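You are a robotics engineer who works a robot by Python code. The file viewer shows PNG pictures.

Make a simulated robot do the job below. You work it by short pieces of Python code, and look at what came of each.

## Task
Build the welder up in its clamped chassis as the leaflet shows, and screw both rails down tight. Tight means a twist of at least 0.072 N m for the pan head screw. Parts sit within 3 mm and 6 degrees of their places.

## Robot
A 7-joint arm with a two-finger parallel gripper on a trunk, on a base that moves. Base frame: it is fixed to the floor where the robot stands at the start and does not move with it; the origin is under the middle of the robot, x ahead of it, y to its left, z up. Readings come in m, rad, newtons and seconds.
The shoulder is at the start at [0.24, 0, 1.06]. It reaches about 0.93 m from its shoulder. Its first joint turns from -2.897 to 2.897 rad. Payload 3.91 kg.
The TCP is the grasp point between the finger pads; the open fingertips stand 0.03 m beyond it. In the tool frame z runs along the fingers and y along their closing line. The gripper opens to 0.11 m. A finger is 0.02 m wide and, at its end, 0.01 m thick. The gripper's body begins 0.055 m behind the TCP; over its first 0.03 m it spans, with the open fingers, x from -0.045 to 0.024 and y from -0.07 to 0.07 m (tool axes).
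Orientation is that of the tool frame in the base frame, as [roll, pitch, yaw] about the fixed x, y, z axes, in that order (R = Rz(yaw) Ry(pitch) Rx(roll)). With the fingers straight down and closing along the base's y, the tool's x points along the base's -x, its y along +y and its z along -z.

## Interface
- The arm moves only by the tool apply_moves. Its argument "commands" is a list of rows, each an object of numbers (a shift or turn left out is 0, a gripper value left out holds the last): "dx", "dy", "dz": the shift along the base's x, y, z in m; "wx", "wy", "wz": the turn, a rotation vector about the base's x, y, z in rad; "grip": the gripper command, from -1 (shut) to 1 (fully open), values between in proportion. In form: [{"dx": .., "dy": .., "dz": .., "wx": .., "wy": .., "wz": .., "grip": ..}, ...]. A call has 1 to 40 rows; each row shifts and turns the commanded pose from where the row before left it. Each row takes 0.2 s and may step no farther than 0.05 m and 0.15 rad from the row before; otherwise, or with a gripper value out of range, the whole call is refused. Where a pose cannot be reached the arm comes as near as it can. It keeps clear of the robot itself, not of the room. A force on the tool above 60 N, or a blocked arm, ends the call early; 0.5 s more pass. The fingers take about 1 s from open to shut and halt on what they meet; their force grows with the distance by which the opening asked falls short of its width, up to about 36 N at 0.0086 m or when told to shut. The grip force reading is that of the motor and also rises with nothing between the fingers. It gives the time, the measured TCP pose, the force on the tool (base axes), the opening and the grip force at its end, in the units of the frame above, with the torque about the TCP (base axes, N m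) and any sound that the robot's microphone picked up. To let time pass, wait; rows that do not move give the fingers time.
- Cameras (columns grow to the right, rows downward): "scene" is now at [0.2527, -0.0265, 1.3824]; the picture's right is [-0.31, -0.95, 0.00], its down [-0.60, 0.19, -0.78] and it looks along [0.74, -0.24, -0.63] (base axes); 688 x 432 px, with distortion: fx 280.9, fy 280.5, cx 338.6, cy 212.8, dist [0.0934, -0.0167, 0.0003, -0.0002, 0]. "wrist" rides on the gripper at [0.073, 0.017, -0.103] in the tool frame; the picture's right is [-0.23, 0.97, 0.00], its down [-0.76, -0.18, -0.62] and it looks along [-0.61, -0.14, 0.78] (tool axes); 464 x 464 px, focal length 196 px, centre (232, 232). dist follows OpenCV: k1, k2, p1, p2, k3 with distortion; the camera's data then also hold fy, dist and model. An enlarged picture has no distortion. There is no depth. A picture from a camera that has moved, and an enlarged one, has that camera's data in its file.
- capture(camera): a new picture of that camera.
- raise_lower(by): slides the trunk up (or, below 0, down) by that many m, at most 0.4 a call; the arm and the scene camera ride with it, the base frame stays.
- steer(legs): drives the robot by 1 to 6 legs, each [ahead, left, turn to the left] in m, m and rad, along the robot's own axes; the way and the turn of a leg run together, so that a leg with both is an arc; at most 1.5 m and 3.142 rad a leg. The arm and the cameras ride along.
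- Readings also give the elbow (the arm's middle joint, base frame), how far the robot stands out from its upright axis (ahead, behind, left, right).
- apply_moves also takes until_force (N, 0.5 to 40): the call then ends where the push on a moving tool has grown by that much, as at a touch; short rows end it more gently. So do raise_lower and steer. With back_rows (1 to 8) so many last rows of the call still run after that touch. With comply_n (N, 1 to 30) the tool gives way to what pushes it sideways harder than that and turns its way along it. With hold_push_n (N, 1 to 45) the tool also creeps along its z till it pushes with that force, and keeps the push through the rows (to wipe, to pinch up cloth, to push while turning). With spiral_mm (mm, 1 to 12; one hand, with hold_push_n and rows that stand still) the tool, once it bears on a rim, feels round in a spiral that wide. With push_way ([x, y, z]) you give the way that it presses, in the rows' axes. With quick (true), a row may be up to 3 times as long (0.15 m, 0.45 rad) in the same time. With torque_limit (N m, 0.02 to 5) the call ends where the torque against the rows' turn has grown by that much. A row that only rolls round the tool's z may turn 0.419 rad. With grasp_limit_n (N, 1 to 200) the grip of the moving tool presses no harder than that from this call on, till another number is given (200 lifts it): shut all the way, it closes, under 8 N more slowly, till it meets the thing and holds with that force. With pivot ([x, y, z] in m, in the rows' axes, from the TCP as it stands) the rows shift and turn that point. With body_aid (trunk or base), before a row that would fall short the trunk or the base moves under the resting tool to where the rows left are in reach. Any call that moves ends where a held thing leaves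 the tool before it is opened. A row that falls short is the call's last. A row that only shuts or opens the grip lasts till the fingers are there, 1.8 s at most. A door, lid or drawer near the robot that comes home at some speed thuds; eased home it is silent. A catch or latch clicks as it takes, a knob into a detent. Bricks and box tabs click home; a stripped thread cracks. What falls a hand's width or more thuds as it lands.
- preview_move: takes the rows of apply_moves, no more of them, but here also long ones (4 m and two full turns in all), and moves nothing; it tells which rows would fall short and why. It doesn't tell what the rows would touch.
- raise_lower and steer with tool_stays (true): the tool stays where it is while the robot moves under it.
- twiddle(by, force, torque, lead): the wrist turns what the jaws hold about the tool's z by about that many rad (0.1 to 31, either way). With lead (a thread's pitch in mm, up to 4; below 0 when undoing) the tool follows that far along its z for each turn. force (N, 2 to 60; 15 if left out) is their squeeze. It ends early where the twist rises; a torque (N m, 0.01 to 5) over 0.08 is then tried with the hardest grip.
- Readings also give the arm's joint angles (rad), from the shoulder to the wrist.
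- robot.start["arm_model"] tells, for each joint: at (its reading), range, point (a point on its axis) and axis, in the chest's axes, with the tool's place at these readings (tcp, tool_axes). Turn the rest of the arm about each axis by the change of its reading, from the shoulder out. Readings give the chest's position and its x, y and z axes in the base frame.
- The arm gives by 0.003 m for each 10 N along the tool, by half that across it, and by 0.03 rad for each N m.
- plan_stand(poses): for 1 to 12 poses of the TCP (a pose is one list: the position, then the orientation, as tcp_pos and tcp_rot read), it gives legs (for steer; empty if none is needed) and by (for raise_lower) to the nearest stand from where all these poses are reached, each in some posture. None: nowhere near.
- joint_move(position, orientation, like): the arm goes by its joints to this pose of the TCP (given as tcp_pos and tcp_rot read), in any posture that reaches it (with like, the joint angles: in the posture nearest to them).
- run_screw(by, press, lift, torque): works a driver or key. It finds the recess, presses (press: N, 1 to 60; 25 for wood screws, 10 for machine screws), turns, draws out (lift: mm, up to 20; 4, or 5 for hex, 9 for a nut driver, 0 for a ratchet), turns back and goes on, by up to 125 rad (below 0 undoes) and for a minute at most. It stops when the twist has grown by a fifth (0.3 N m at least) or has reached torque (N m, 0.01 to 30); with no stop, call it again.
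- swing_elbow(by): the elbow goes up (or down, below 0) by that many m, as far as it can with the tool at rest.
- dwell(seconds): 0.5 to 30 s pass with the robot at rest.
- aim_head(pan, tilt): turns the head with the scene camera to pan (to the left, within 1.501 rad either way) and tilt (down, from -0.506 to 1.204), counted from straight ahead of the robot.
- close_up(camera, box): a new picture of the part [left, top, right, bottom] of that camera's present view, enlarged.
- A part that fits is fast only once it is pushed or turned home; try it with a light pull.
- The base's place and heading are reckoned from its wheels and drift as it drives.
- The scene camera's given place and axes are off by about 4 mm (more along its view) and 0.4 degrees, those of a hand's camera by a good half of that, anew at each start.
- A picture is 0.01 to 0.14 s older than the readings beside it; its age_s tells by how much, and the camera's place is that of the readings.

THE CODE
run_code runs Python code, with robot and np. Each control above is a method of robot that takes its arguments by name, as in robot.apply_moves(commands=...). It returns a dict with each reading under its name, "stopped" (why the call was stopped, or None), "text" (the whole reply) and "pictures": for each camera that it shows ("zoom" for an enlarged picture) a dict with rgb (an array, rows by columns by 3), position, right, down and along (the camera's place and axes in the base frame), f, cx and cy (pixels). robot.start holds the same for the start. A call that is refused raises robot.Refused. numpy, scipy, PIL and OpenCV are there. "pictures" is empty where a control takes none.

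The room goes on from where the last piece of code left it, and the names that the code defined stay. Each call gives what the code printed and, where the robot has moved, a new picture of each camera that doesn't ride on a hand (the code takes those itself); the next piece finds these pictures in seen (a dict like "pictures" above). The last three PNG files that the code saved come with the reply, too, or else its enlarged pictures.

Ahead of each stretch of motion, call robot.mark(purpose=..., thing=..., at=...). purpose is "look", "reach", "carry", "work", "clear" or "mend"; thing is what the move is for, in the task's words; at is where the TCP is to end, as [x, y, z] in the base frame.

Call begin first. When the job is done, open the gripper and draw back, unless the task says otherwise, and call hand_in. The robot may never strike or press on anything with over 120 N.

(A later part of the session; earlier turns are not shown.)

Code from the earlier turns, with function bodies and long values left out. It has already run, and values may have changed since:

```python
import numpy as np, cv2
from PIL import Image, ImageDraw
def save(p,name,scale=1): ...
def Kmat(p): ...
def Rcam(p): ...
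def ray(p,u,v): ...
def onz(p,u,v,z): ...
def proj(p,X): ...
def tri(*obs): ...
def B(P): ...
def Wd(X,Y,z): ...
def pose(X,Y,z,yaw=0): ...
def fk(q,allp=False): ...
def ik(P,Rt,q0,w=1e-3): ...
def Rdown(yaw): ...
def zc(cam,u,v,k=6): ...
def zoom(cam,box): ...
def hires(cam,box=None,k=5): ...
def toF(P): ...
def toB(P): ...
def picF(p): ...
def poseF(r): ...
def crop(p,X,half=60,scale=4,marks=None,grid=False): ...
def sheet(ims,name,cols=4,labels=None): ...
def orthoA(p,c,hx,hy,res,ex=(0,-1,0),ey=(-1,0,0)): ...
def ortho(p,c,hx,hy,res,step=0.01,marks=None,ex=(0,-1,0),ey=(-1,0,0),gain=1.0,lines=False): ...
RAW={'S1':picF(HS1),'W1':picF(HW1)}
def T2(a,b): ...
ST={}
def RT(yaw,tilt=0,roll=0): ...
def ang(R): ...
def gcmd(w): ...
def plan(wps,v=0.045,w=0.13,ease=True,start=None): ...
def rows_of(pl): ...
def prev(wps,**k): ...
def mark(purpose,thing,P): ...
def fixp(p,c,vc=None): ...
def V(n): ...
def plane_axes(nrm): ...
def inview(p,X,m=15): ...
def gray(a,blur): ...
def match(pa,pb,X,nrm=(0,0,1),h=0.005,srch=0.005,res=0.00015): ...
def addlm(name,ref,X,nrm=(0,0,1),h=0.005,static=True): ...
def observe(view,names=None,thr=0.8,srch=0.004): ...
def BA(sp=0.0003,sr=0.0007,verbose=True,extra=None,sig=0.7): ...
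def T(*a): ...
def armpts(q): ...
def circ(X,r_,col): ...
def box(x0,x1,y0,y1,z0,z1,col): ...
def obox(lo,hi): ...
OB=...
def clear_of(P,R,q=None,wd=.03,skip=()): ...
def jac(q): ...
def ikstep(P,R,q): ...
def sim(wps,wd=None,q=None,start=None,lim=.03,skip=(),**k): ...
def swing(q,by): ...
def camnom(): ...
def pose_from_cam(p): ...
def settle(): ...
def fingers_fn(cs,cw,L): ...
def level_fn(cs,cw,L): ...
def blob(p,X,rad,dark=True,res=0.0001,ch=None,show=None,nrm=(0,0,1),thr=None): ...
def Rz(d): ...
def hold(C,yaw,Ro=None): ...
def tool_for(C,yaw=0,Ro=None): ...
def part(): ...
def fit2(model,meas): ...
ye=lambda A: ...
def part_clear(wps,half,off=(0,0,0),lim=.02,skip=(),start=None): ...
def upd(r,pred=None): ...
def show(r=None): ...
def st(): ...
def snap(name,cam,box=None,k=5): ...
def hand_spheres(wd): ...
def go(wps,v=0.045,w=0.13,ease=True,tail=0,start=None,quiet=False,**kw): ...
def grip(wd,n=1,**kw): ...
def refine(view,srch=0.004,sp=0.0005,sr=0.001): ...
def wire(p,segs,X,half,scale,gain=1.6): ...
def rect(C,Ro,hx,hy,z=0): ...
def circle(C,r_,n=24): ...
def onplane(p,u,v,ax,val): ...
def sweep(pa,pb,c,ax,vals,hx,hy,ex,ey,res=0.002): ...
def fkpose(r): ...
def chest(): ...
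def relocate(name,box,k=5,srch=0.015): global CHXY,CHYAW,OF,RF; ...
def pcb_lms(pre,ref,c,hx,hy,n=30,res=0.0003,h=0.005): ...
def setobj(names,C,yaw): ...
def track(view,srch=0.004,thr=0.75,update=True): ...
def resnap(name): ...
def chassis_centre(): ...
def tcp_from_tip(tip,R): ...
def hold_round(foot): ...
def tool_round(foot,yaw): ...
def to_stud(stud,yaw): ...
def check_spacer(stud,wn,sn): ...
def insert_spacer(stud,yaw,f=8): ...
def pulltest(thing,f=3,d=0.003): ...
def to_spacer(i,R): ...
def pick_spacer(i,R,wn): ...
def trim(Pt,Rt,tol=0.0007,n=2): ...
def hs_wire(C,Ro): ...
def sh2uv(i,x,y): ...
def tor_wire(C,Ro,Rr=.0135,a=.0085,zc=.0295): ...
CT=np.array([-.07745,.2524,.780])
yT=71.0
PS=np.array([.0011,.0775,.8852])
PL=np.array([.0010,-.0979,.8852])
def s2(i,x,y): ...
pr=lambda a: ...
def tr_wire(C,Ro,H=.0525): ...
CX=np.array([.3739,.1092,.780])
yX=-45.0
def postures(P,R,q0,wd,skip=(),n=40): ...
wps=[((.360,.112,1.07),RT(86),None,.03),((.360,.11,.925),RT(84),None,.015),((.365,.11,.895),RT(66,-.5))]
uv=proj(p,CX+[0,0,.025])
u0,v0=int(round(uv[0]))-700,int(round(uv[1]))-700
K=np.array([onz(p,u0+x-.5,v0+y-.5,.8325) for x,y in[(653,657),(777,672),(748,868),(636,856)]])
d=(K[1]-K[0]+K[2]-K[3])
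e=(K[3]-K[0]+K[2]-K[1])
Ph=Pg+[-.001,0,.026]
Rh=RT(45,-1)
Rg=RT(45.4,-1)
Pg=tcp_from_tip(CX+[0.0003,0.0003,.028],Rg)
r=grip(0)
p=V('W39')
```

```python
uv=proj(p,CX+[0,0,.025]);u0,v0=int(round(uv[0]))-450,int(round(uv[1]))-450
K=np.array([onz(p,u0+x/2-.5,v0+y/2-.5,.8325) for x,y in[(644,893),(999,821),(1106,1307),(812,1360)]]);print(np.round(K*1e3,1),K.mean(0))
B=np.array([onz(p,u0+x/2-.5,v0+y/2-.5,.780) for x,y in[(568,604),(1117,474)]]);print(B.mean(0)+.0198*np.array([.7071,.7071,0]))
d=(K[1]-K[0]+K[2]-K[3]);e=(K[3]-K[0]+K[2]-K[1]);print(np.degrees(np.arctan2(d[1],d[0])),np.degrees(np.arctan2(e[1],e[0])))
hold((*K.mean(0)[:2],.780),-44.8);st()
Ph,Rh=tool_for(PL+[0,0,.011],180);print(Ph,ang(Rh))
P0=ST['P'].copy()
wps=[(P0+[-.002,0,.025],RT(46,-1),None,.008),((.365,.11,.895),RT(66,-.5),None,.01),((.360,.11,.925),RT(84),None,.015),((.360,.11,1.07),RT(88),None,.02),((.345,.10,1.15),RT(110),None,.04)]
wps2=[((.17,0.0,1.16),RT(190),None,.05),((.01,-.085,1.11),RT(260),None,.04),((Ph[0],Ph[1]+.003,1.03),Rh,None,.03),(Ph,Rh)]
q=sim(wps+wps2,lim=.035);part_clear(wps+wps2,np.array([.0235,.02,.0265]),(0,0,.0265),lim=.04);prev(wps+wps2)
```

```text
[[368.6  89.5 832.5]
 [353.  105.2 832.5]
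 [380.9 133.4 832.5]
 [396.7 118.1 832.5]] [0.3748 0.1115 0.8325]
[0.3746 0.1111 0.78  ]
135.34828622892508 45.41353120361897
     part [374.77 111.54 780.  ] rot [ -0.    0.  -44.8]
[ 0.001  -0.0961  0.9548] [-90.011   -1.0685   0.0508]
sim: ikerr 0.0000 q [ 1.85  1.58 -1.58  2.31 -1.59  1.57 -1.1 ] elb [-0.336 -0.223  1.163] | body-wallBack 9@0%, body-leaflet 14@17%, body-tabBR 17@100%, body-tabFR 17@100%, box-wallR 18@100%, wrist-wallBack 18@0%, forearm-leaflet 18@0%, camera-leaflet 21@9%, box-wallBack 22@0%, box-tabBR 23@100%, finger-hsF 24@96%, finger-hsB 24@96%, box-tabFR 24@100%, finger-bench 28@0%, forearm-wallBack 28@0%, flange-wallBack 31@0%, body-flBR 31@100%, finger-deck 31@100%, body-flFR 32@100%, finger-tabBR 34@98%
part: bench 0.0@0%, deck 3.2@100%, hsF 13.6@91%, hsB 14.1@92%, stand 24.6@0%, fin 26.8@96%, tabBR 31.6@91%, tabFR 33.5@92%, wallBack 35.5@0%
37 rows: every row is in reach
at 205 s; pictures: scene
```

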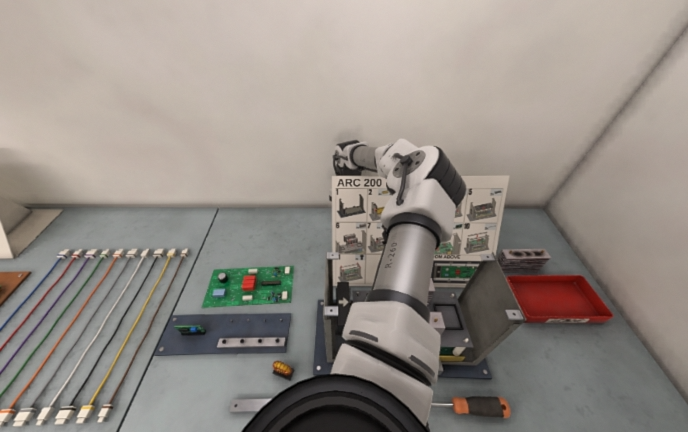

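```python
mark('carry','transformer',tool_for(PL,180)[0])
r=go(wps,v=0.024,w=0.12,tail=0); 
ST['load']=-float(r['contact_force'][2]); ST['cmd']=None
if not r['stopped']:
    r=go(wps2,v=0.036,w=0.145,tail=1); st()
    snap('W40','wrist'); refine('W40'); st()
    C,Ro=part();pk=[(rect(PL,Rz(0),.0267,.0238,.0053),(255,255,0))]
    snap('S43','scene',[380,230,540,380])
    sheet([wire(V('W40'),tr_wire(C,Ro)+pk,C+[0,0,0.02],480,1,2),wire(V('S43'),tr_wire(C,Ro)+pk,C+[0,0,0.02],240,2,2)],'a.png',cols=2)
```

```text
t=209.2 P [ 345.8  100.4 1150.8] ypr [110.31   0.05   0.15] F [ 0.4 -1.6 -3. ] T [ 0.01 -0.01  0.  ] w 45.6 ff 35.9 elb [ 0.012 -0.032  1.308] q [ 0.64  2.   -1.69  1.1  -1.13  1.66  1.68]
     tcp (0.0 -1.4 0.1) cam (-1.0 1.1 0.0) fk (0.7 -1.4 0.2) pred - chest z 1.1591
t=214.6 P [  1.  -96.4 954.6] ypr [-90.03  -1.14   0.06] F [-1.2  0.7 -2.7] T [-0.01 -0.03 -0.01] w 45.6 ff 35.8 elb [-0.335 -0.221  1.169] q [ 1.84  1.6  -1.58  2.31 -1.57  1.56 -1.11]
     tcp (1.0 -0.3 -0.6) cam (-0.1 -0.9 0.5) fk (0.4 -0.2 0.2) pred (0.1 0.3 0.2) chest z 1.1586
     part [  0.93 -98.32 896.02] rot [  0.01   0.11 179.98]
scene [ 2.15 -2.63 -3.21 -5.51 -0.59 -1.35] +- [0.34 0.47 0.36 0.57 0.43 0.4 ]
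wrist [ 0.83  0.98  2.84  1.92 -2.95 -3.62] +- [0.1  0.2  0.29 0.46 0.47 0.45]
W40 6 med 0.15 >3px: 0 [ 0.08 -0.5  -0.11 -0.21 -0.04 -0.18]
tool now [  1.1 -96.9 954.5] [-90.04  -1.15   0.06]
     part [  1.01 -98.83 895.91] rot [  0.01   0.12 179.97]
at 215 s; pictures: scene, a.png
```

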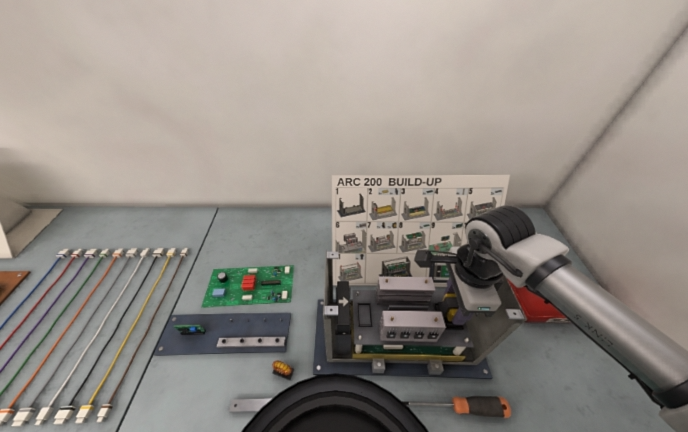

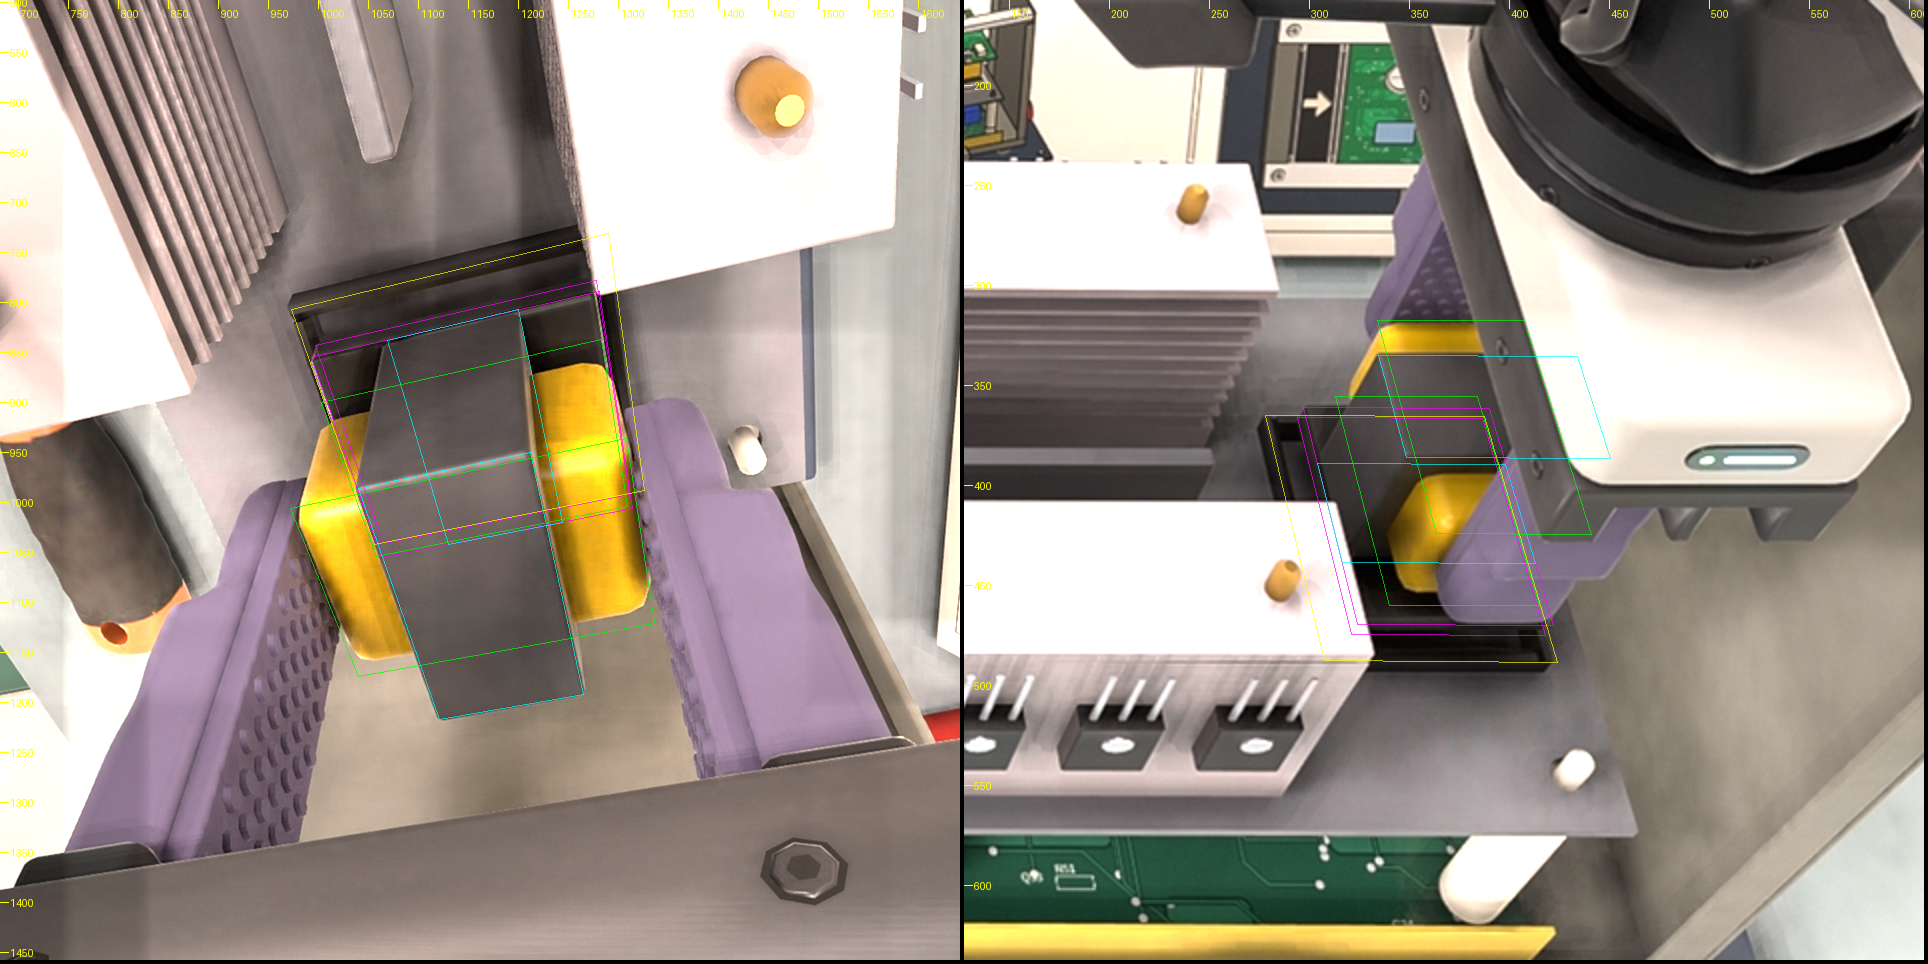

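```python
P1,R1=tool_for(PL+[0,0,.007],180);Pe,Re=tool_for(PL+[0,0,-.004],180)
r=go([(P1,R1,None,.001),(Pe,Re)],v=0.0025,ease=False,until_force=8); st()
snap('W41','wrist',[150,120,320,280]); C,Ro=part()
snap('S44','scene',[380,230,540,380])
sheet([wire(V('W41'),tr_wire(C,Ro)[:1]+pk,C+[0,0,0.0],240,2,2),wire(V('S44'),tr_wire(C,Ro)[:1]+pk,C+[0,0,0.02],160,3,2)],'a.png',cols=2)
```

```text
t=216.5 P [  1.4 -95.8 943.8] ypr [-89.95  -1.12   0.1 ] F [-1.4  0.6 -2.7] T [0.01 0.01 0.02] w 45.6 ff 35.2 elb [-0.333 -0.222  1.163] q [ 1.84  1.59 -1.61  2.31 -1.6   1.54 -1.1 ]
     tcp (-1.0 0.0 0.3) cam (0.8 -0.1 0.0) fk (0.5 0.4 -0.0) pred - chest z 1.1586
   > stopped in row 6: the force on the tool changed by as much as was asked; the commanded pose now lies on the row's line, as far along as the tool got
     part [  1.26 -97.67 885.19] rot [  -0.07   -0.08 -179.94]
at 216 s; pictures: scene, a.png
```

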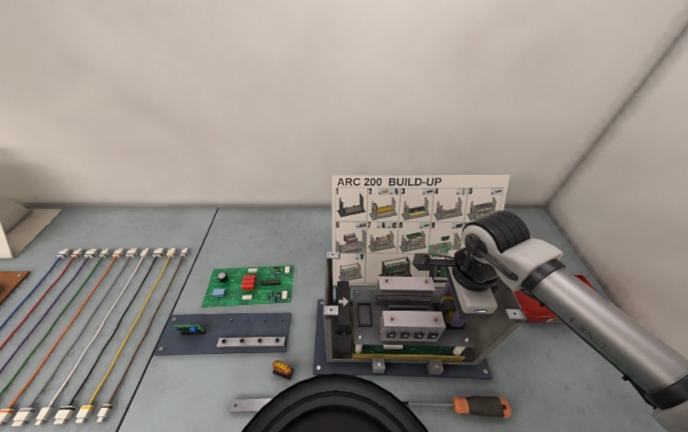

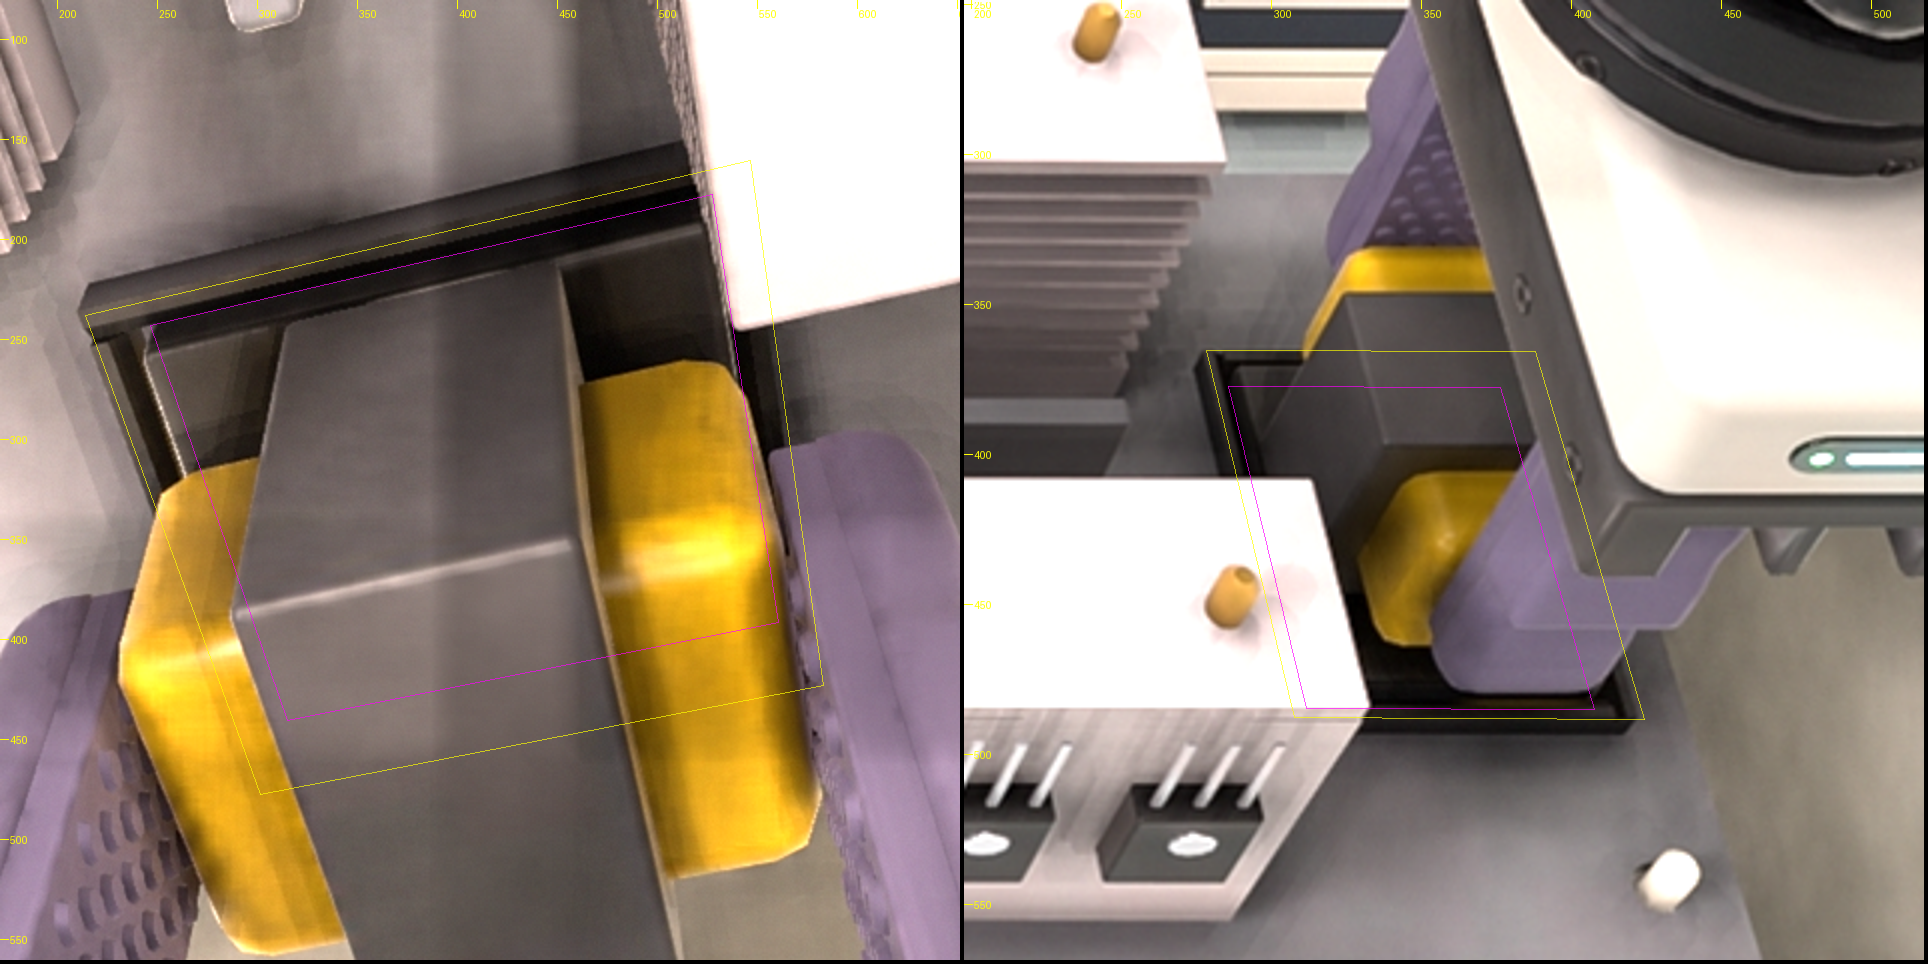

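```python
P0=ST['P'].copy()
OB['xfmr']=obox((-.023,-.118,.885),(.025,-.078,.938))
wps=[(P0+[0,0.003,.09],None,.056,.03),((.02,-.02,1.11),RT(-95),.04,.06),((.0575,.2524,1.10),RT(-109),.036)]
q=sim(wps,wd=.056,skip=('xfmr',));prev(wps)
mark('clear','transformer',P0+[0,0,.12])
ST['load']=0
grip(.056); ST['cmd']=None
Rg=RT(-109);Pg=CT+[0,0,.021+.03]
mark('reach','toroid choke',Pg)
r=go(wps)
snap('W42','wrist')
r=robot.steer(legs=[[-0.135,0,0]]); ST['r']=r; print(r['stopped'])
relocate('S45',[200,140,560,380])
wps=[((Pg[0],Pg[1],.98),Rg,None,.03),(Pg+[0,0,.04],Rg)]
sim(wps+[(Pg,Rg)]);prev(wps+[(Pg,Rg)])
im=Image.fromarray(RAW['S45']['rgb']);im.thumbnail((1700,1700));im.save('a.png')
```

```text
sim: ikerr 0.0000 q [ 0.93  2.14 -1.38  2.23 -1.    1.37  0.06] elb [-0.065 -0.084  1.359] | body-tabFR 18@0%, body-tabBR 18@0%, box-wallR 18@0%, finger-deck 20@0%, box-tabBR 23@4%, finger-hsB 24@8%, finger-hsF 24@8%, box-tabFR 25@4%
13 rows: every row is in reach
t=217.2 P [  1.3 -95.8 943.8] ypr [-89.96  -1.07   0.13] F [-0.4 -0.2 -0.6] T [ 0.03  0.01 -0.01] w 55.8 ff 0.1 elb [-0.333 -0.222  1.163] q [ 1.84  1.59 -1.61  2.31 -1.6   1.54 -1.1 ]
     tcp (-0.8 0.0 0.3) cam (0.9 -0.1 0.0) fk (0.4 0.5 0.0) pred (0.1 -0.0 -0.0) chest z 1.1587
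   > mean force: [0.09, 0.4, -0.6]
t=220.3 P [  56.6  252.3 1099.3] ypr [-108.94   -0.1    -0.18] F [ 0.6 -0.2  0.1] T [ 0.02 -0.06  0.  ] w 35.7 ff 0.1 elb [-0.025 -0.097  1.282] q [ 0.86  1.88 -1.28  2.23 -1.15  1.6   0.19]
     tcp (0.3 0.2 0.4) cam (-0.4 -1.0 -0.4) fk (0.2 -0.1 -1.3) pred (0.9 0.1 0.7) chest z 1.1589
None
relocate 90 shift [-1.19  0.22 -0.01] yaw 0.016 med res 0.05
relocate 88 shift [ 0.   -0.   -0.01] yaw 0.000 med res 0.05
chest [-0.5133  0.1325] [-0.5137  0.1326  1.1602] yaw 0.07
t=221.9 P [ -82.1  250.3 1098.9] ypr [-109.07   -0.01   -0.14] F [ 0.3 -0.1  0.8] T [ 0.01 -0.04 -0.02] w 35.7 ff 0.1 elb [-0.167 -0.101  1.281] q [ 0.86  1.88 -1.28  2.23 -1.15  1.6   0.19]
     tcp (1.0 -0.2 0.0) cam (-0.6 0.1 -0.0) fk (0.3 -0.1 0.3) pred - chest z 1.1602
sim: ikerr 0.0000 q [ 0.75  1.57 -1.95  2.24 -1.81  1.28  0.29] elb [-0.127 -0.088  1.149] | forearm-wallL 9@100%, forearm-tabFL 13@100%, finger-bar 15@100%, finger-bench 21@100%, forearm-flFL 22@100%
8 rows: every row is in reach
at 222 s; pictures: scene, a.png
```

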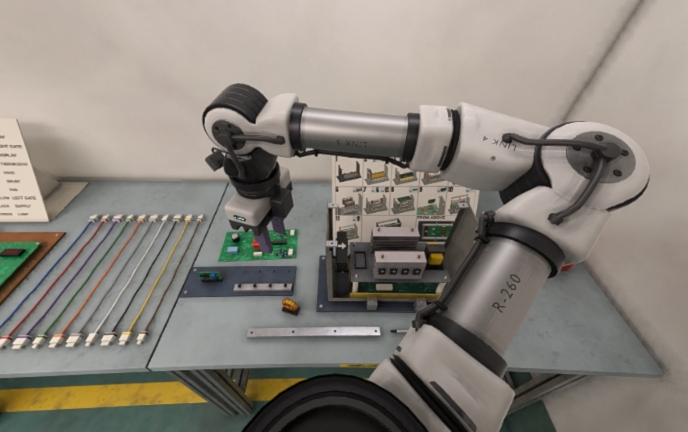

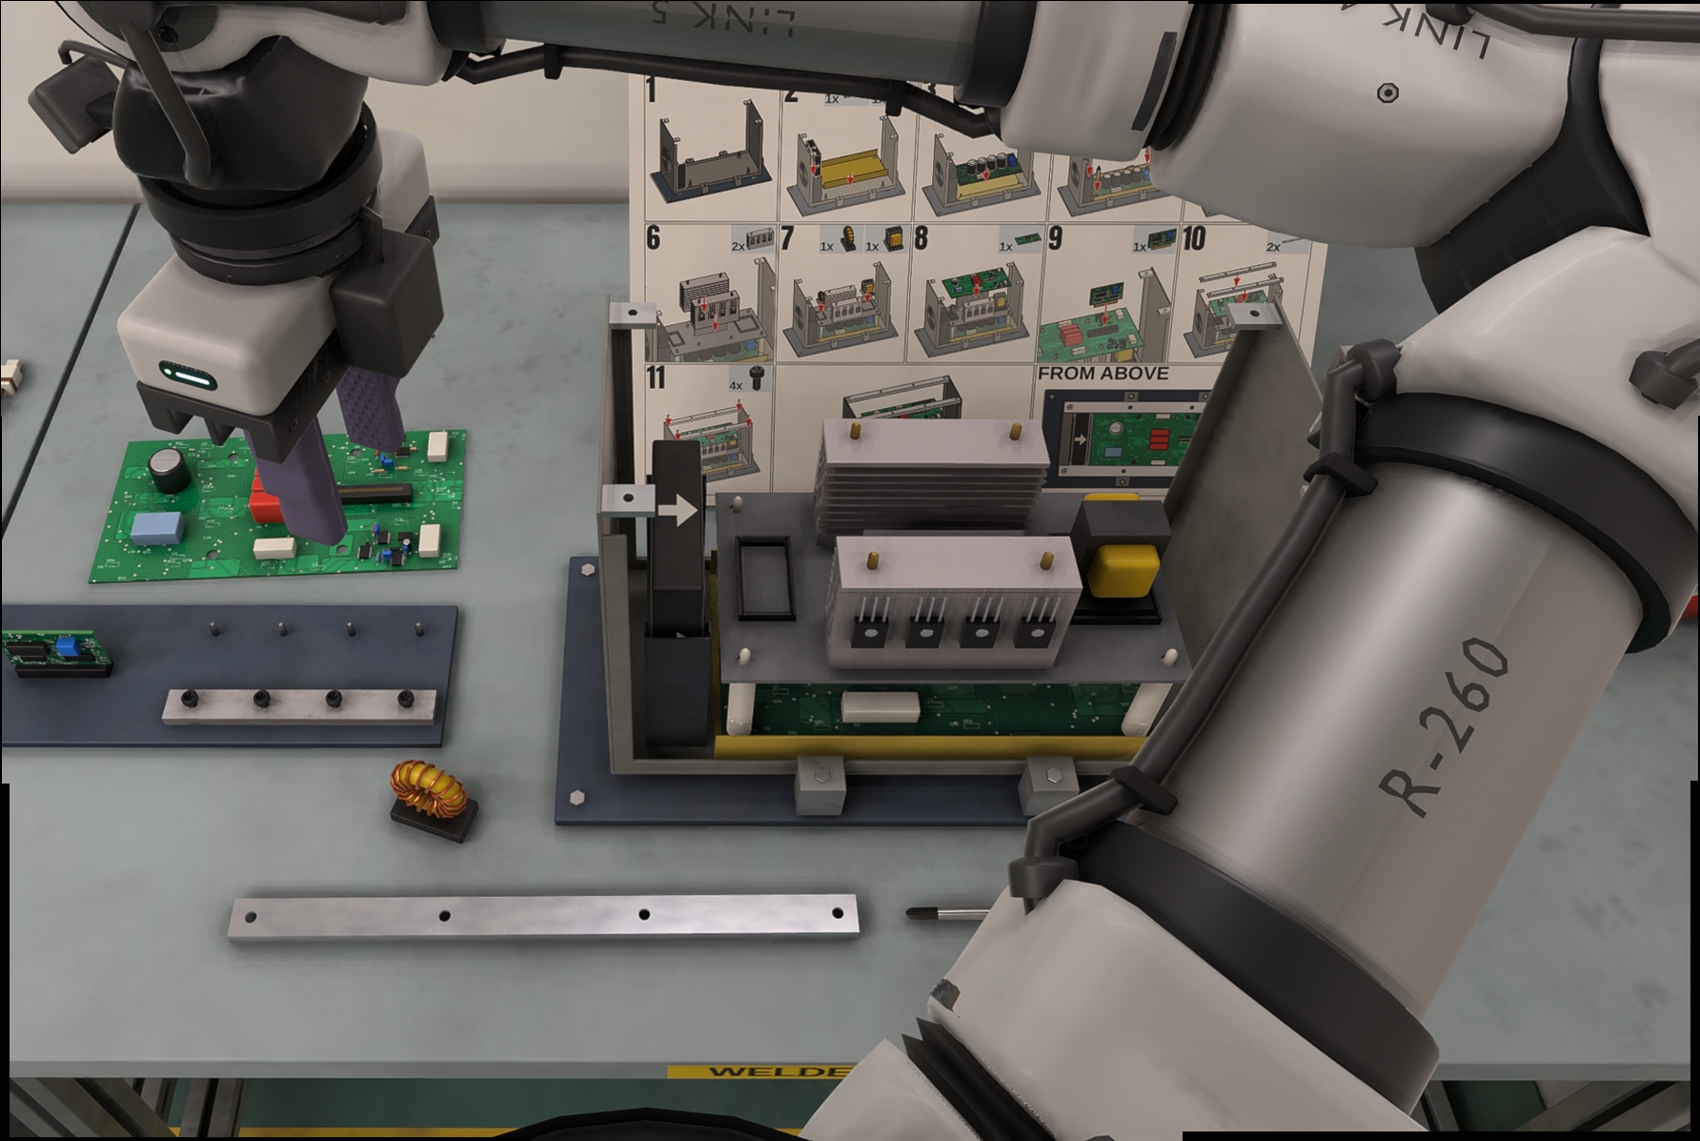

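```python
wps=[((Pg[0],Pg[1],.98),Rg,None,.03),(Pg+[0,0,.05],Rg)]
r=go(wps,v=0.04)
r=upd(robot.swing_elbow(by=0.08),(ST['P'].copy(),ST['R'].copy()));show(r)
sim([(Pg,Rg)],lim=.05)
snap('W43','wrist'); refine('W43'); p=V('W43')
wire(p,tor_wire(CT,Rz(yT),a=.0075),CT+[0,0,.025],400,2,1.4).save('a.png')
```

```text
t=224.6 P [-74.1 251.4 880.6] ypr [-109.09   -0.06   -0.12] F [-0.1  0.5  0.4] T [ 0.    0.03 -0.01] w 35.7 ff 0.1 elb [-0.133 -0.092  1.177] q [ 0.77  1.65 -1.84  2.27 -1.69  1.32  0.27]
     tcp (0.1 -0.1 -0.2) cam (-0.1 0.1 0.2) fk (0.9 -0.5 -0.7) pred (-3.3 1.0 0.4) chest z 1.1601
t=225.5 P [-74.1 251.5 880.7] ypr [-109.11   -0.07   -0.2 ] F [-0.2 -0.9  0.1] T [-0.04 -0.01  0.  ] w 35.7 ff 0.1 elb [-0.127 -0.066  1.251] q [ 0.7   1.86 -1.95  2.27 -1.59  1.1   0.29]
     tcp (-0.0 -0.3 -0.2) cam (-0.1 0.1 0.2) fk (0.6 0.3 -0.2) pred (0.0 -0.1 -0.1) chest z 1.1600
sim: ikerr 0.0000 q [ 0.65  1.78 -2.06  2.24 -1.72  1.06  0.33] elb [-0.112 -0.059  1.217] | finger-bar 15@100%, finger-bench 21@100%, forearm-wallL 22@100%, forearm-tabFL 26@100%, forearm-flFL 35@100%, wrist-wallL 42@100%, box-wallL 43@0%, wrist-tabFL 44@100%, box-flFL 45@0%, wrist-flFL 46@100%, body-wallL 50@0%
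scene [ 2.16 -2.62 -3.22 -5.51 -0.61 -1.36] +- [0.33 0.46 0.35 0.56 0.42 0.4 ]
wrist [ 0.83  0.97  2.84  1.91 -2.97 -3.64] +- [0.1  0.2  0.29 0.46 0.46 0.45]
W43 1 med 0.14 >3px: 0 [ 0.36  0.06 -0.18 -0.04 -0.17 -0.14]
at 226 s; pictures: scene, a.png
```

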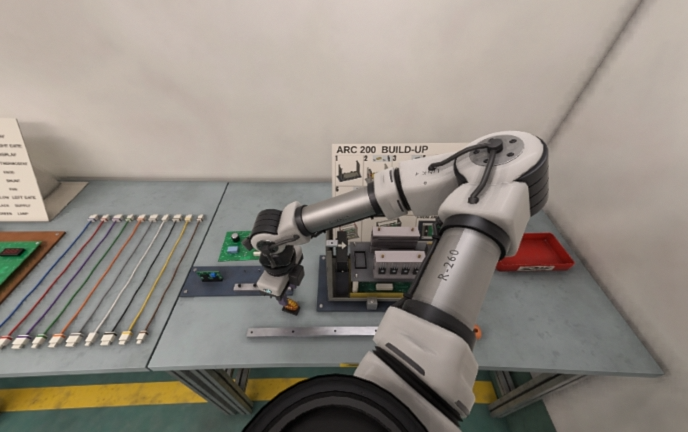

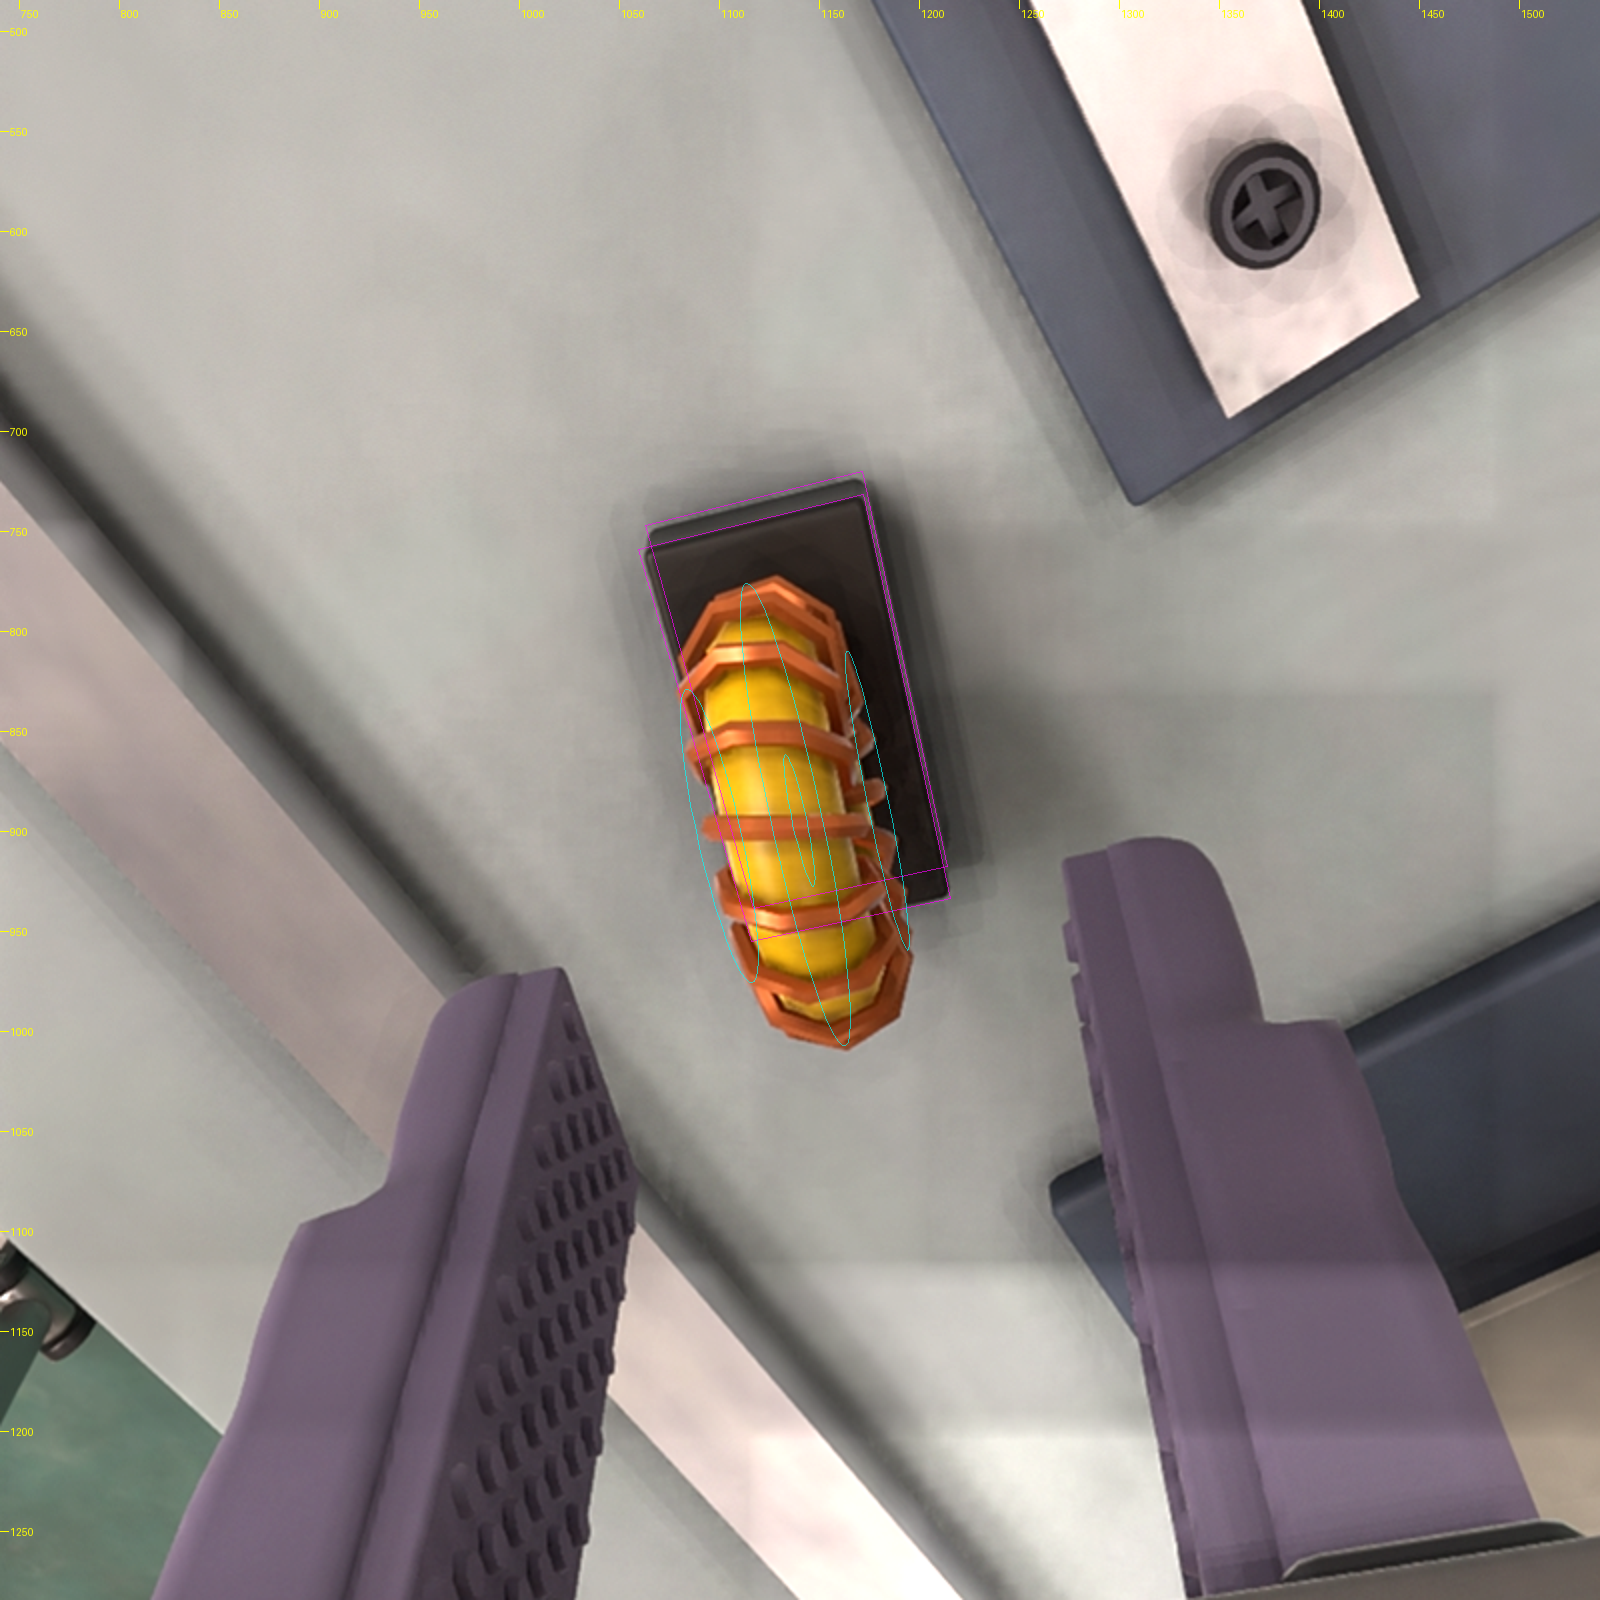

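```python
Pg=CT+[0,0,.0165+.03]
r=go([(Pg+[0,0,.025],Rg,.03,.01),(Pg,Rg,.03)],v=0.016)
r=grip(0)
print({k:round(v*1e3) for k,v in clear_of(ST['P'],ST['R'],r['joint angles'],.015).items() if v<.03})
snap('W44','wrist',[130,100,340,300]); p=V('W44')
wire(p,tor_wire(CT,Rz(yT),a=.0075),CT+[0,0,.02],300,2.5,1.6).save('a.png')
```

```text
t=227.2 P [-79.2 252.4 826.8] ypr [-109.07   -0.27    0.19] F [-0.2 -0.2 -0.5] T [ 0.    0.   -0.01] w 29.4 ff 0.0 elb [-0.11  -0.059  1.215] q [ 0.65  1.77 -2.07  2.24 -1.72  1.06  0.34]
     tcp (0.2 0.0 -0.5) cam (-0.3 -0.5 0.3) fk (0.3 0.5 0.7) pred (1.8 -0.0 -0.3) chest z 1.1600
t=227.9 P [-79.1 252.3 826.9] ypr [-109.07   -0.26    0.17] F [ 0.5 -0.3  0.5] T [-0.02 -0.01 -0.01] w 13.9 ff 35.2 elb [-0.11  -0.059  1.215] q [ 0.65  1.77 -2.07  2.24 -1.72  1.06  0.34]
     tcp (0.2 0.1 -0.5) cam (-0.3 -0.5 0.2) fk (0.7 0.1 0.9) pred (-0.2 0.1 -0.2) chest z 1.1600
   > mean force: [0.33, -0.04, -0.24]
{('forearm', 'wallL'): 19, ('forearm', 'tabFL'): 24, ('finger', 'bench'): 17, ('finger', 'bar'): 26}
at 228 s; pictures: scene, a.png
```

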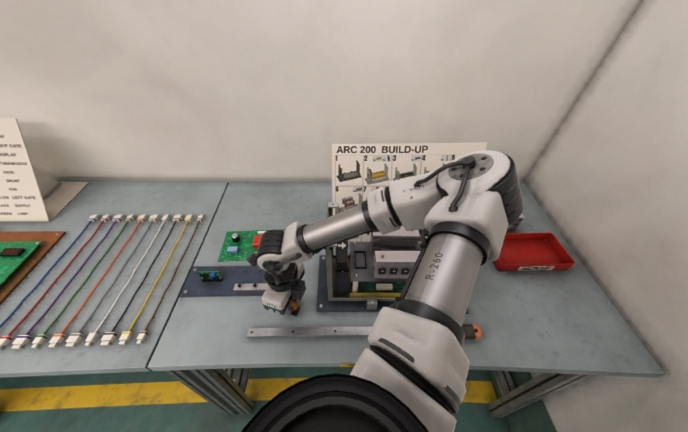

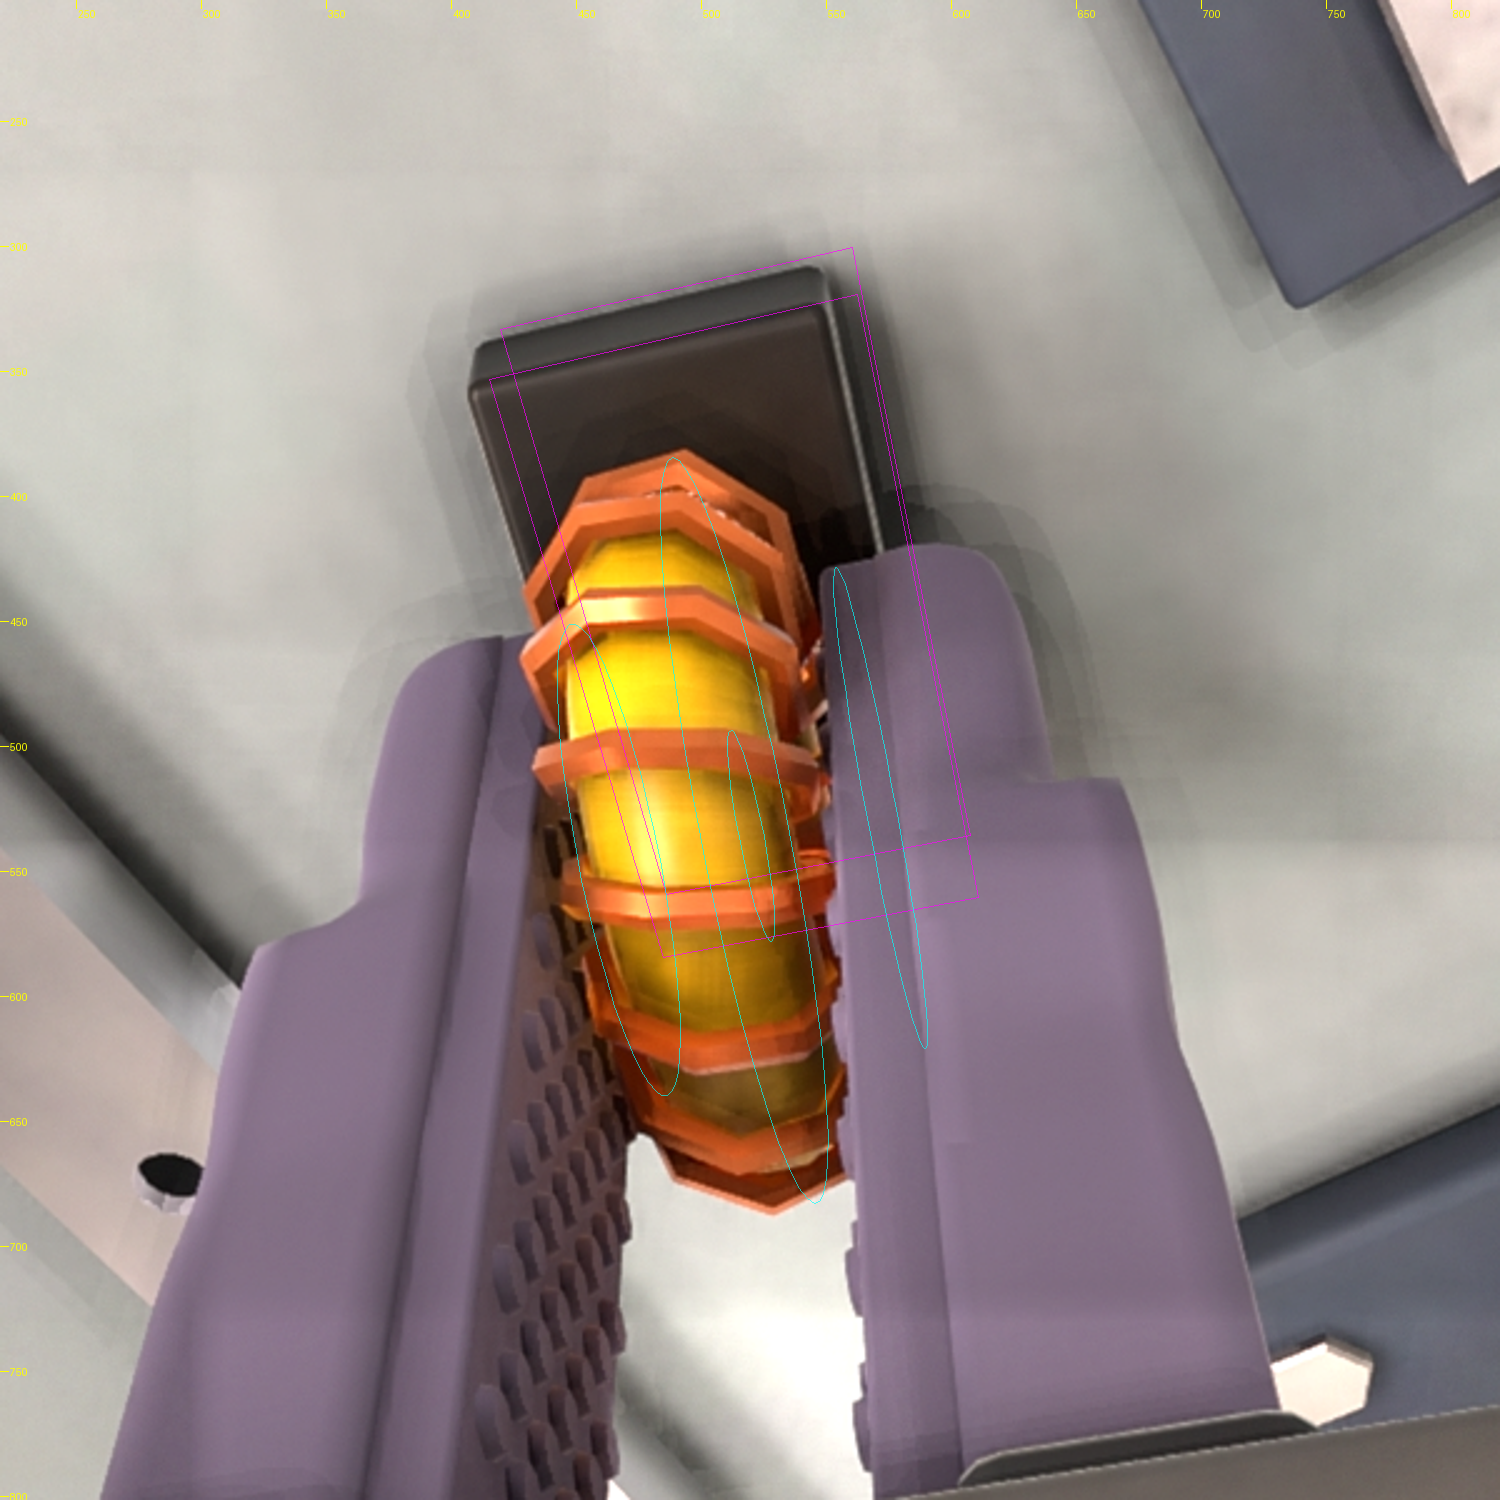

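```python
uv=proj(p,CT+[0,0,.02]);u0,v0=int(round(uv[0]))-300,int(round(uv[1]))-300
B=np.array([onz(p,u0+x/2.5-.5,v0+y/2.5-.5,.780) for x,y in[(474,344),(824,264)]]);d=B[1]-B[0];print(B,np.linalg.norm(d),np.degrees(np.arctan2(d[1],d[0])))
Cn=B.mean(0)-.0205*Rz(71)[:,0];print(Cn)
hold(Cn,71.0);st()
Ph,Rh=tool_for(PS+[0,0,.011],0);print(Ph,ang(Rh))
P0=ST['P'].copy()
wps=[(P0+[0,0,.03],None,None,.01),((-.075,.25,1.06),RT(-125),None,.05),((-.04,.17,1.125),RT(-155),None,.04),((Ph[0],Ph[1],1.10),Rh,None,.04),(Ph,Rh)]
q=sim(wps,lim=.035);part_clear(wps,np.array([.021,.011,.0255]),(0,0,.0255),lim=.04);prev(wps)
```

```text
[[-0.0829  0.2759  0.78  ]
 [-0.0622  0.2687  0.78  ]] 0.021938900731233873 -19.158505447851752
[-0.0792  0.253   0.78  ]
     part [-79.21 252.96 780.  ] rot [-0. -0. 71.]
[0.0005 0.0771 0.9431] [179.9307  -0.2606   0.1681]
sim: ikerr 0.0000 q [ 1.12  1.99 -1.86  2.1  -1.33  1.13  0.87] elb [-0.236 -0.152  1.296] | finger-fan 12@100%, finger-hsB 14@100%, finger-hsF 14@96%, finger-holder 15@100%, body-wallL 16@96%, finger-bench 17@0%, forearm-wallL 19@0%, finger-deck 20@100%, body-tabBL 22@100%, body-tabFL 23@96%, forearm-tabFL 23@0%, finger-bar 27@0%, finger-fin 28@100%, body-hsB 32@100%, body-hsF 32@100%, forearm-flFL 33@0%, box-tabFL 35@96%
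part: bench 0.0@0%, deck 3.2@100%, hsB 17.5@88%, hsF 17.5@88%, holder 19.5@97%, fan 22.5@91%, bar 28.0@4%, wallL 31.6@50%, tabFL 35.3@50%, fin 35.5@95%
18 rows: every row is in reach
at 228 s; pictures: scene
```

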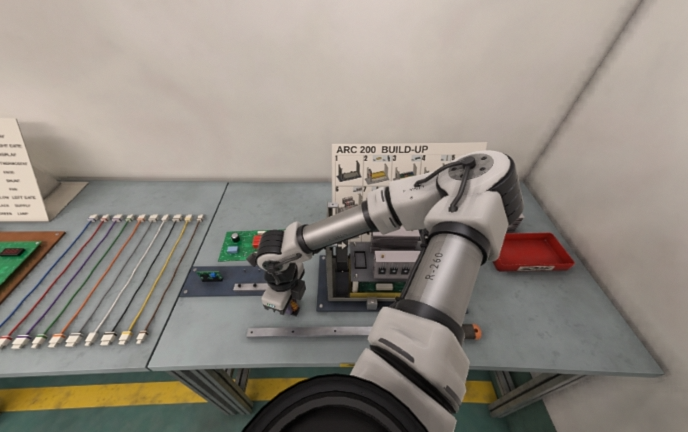

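```python
mark('carry','toroid choke',tool_for(PS,0)[0])
ST['load']=0.8
wps=[(P0+[0,0,.03],None,None,.01),((-.075,.25,1.07),RT(-125),None,.05),((-.04,.17,1.135),RT(-155),None,.04),((Ph[0],Ph[1],1.11),Rh,None,.04),(Ph,Rh)]
r=go(wps,v=0.033,w=0.13,tail=1); st()
snap('W45','wrist'); refine('W45'); st()
C,Ro=part();pk=[(rect(PS,Rz(0),.0248,.0147,.0053),(255,255,0))]
snap('S46','scene',[320,210,440,320])
sheet([wire(V('W45'),tor_wire(C,Ro)[:2]+pk,C+[0,0,0.01],320,1.5,2),wire(V('S46'),tor_wire(C,Ro)[:2]+pk,C+[0,0,0.02],160,3,2)],'a.png',cols=2)
```

```text
t=232.5 P [ -0.6  78.6 945.3] ypr [-179.67   -0.12    0.29] F [ 0.4 -0.6 -0.5] T [0.01 0.   0.01] w 13.8 ff 35.5 elb [-0.242 -0.18   1.212] q [ 1.18  1.73 -1.69  2.11 -1.49  1.39  0.91]
     tcp (-0.6 1.4 -0.0) cam (-1.0 0.5 0.0) fk (1.2 -0.3 0.5) pred (1.2 -1.5 -2.2) chest z 1.1603
     part [  0.05  79.08 898.36] rot [ 0.12 -0.14  0.4 ]
scene [ 2.15 -2.63 -3.22 -5.52 -0.59 -1.36] +- [0.33 0.46 0.35 0.55 0.42 0.4 ]
wrist [ 0.83  0.96  2.85  1.89 -2.97 -3.55] +- [0.1  0.2  0.28 0.45 0.44 0.43]
W45 3 med 0.44 >3px: 0 [-0.06  0.03 -0.17 -0.15  0.06 -1.18]
tool now [ -0.7  78.6 945.1] [-179.74   -0.12    0.28]
     part [ -0.02  79.09 898.19] rot [ 0.11 -0.14  0.33]
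at 233 s; pictures: scene, a.png
```

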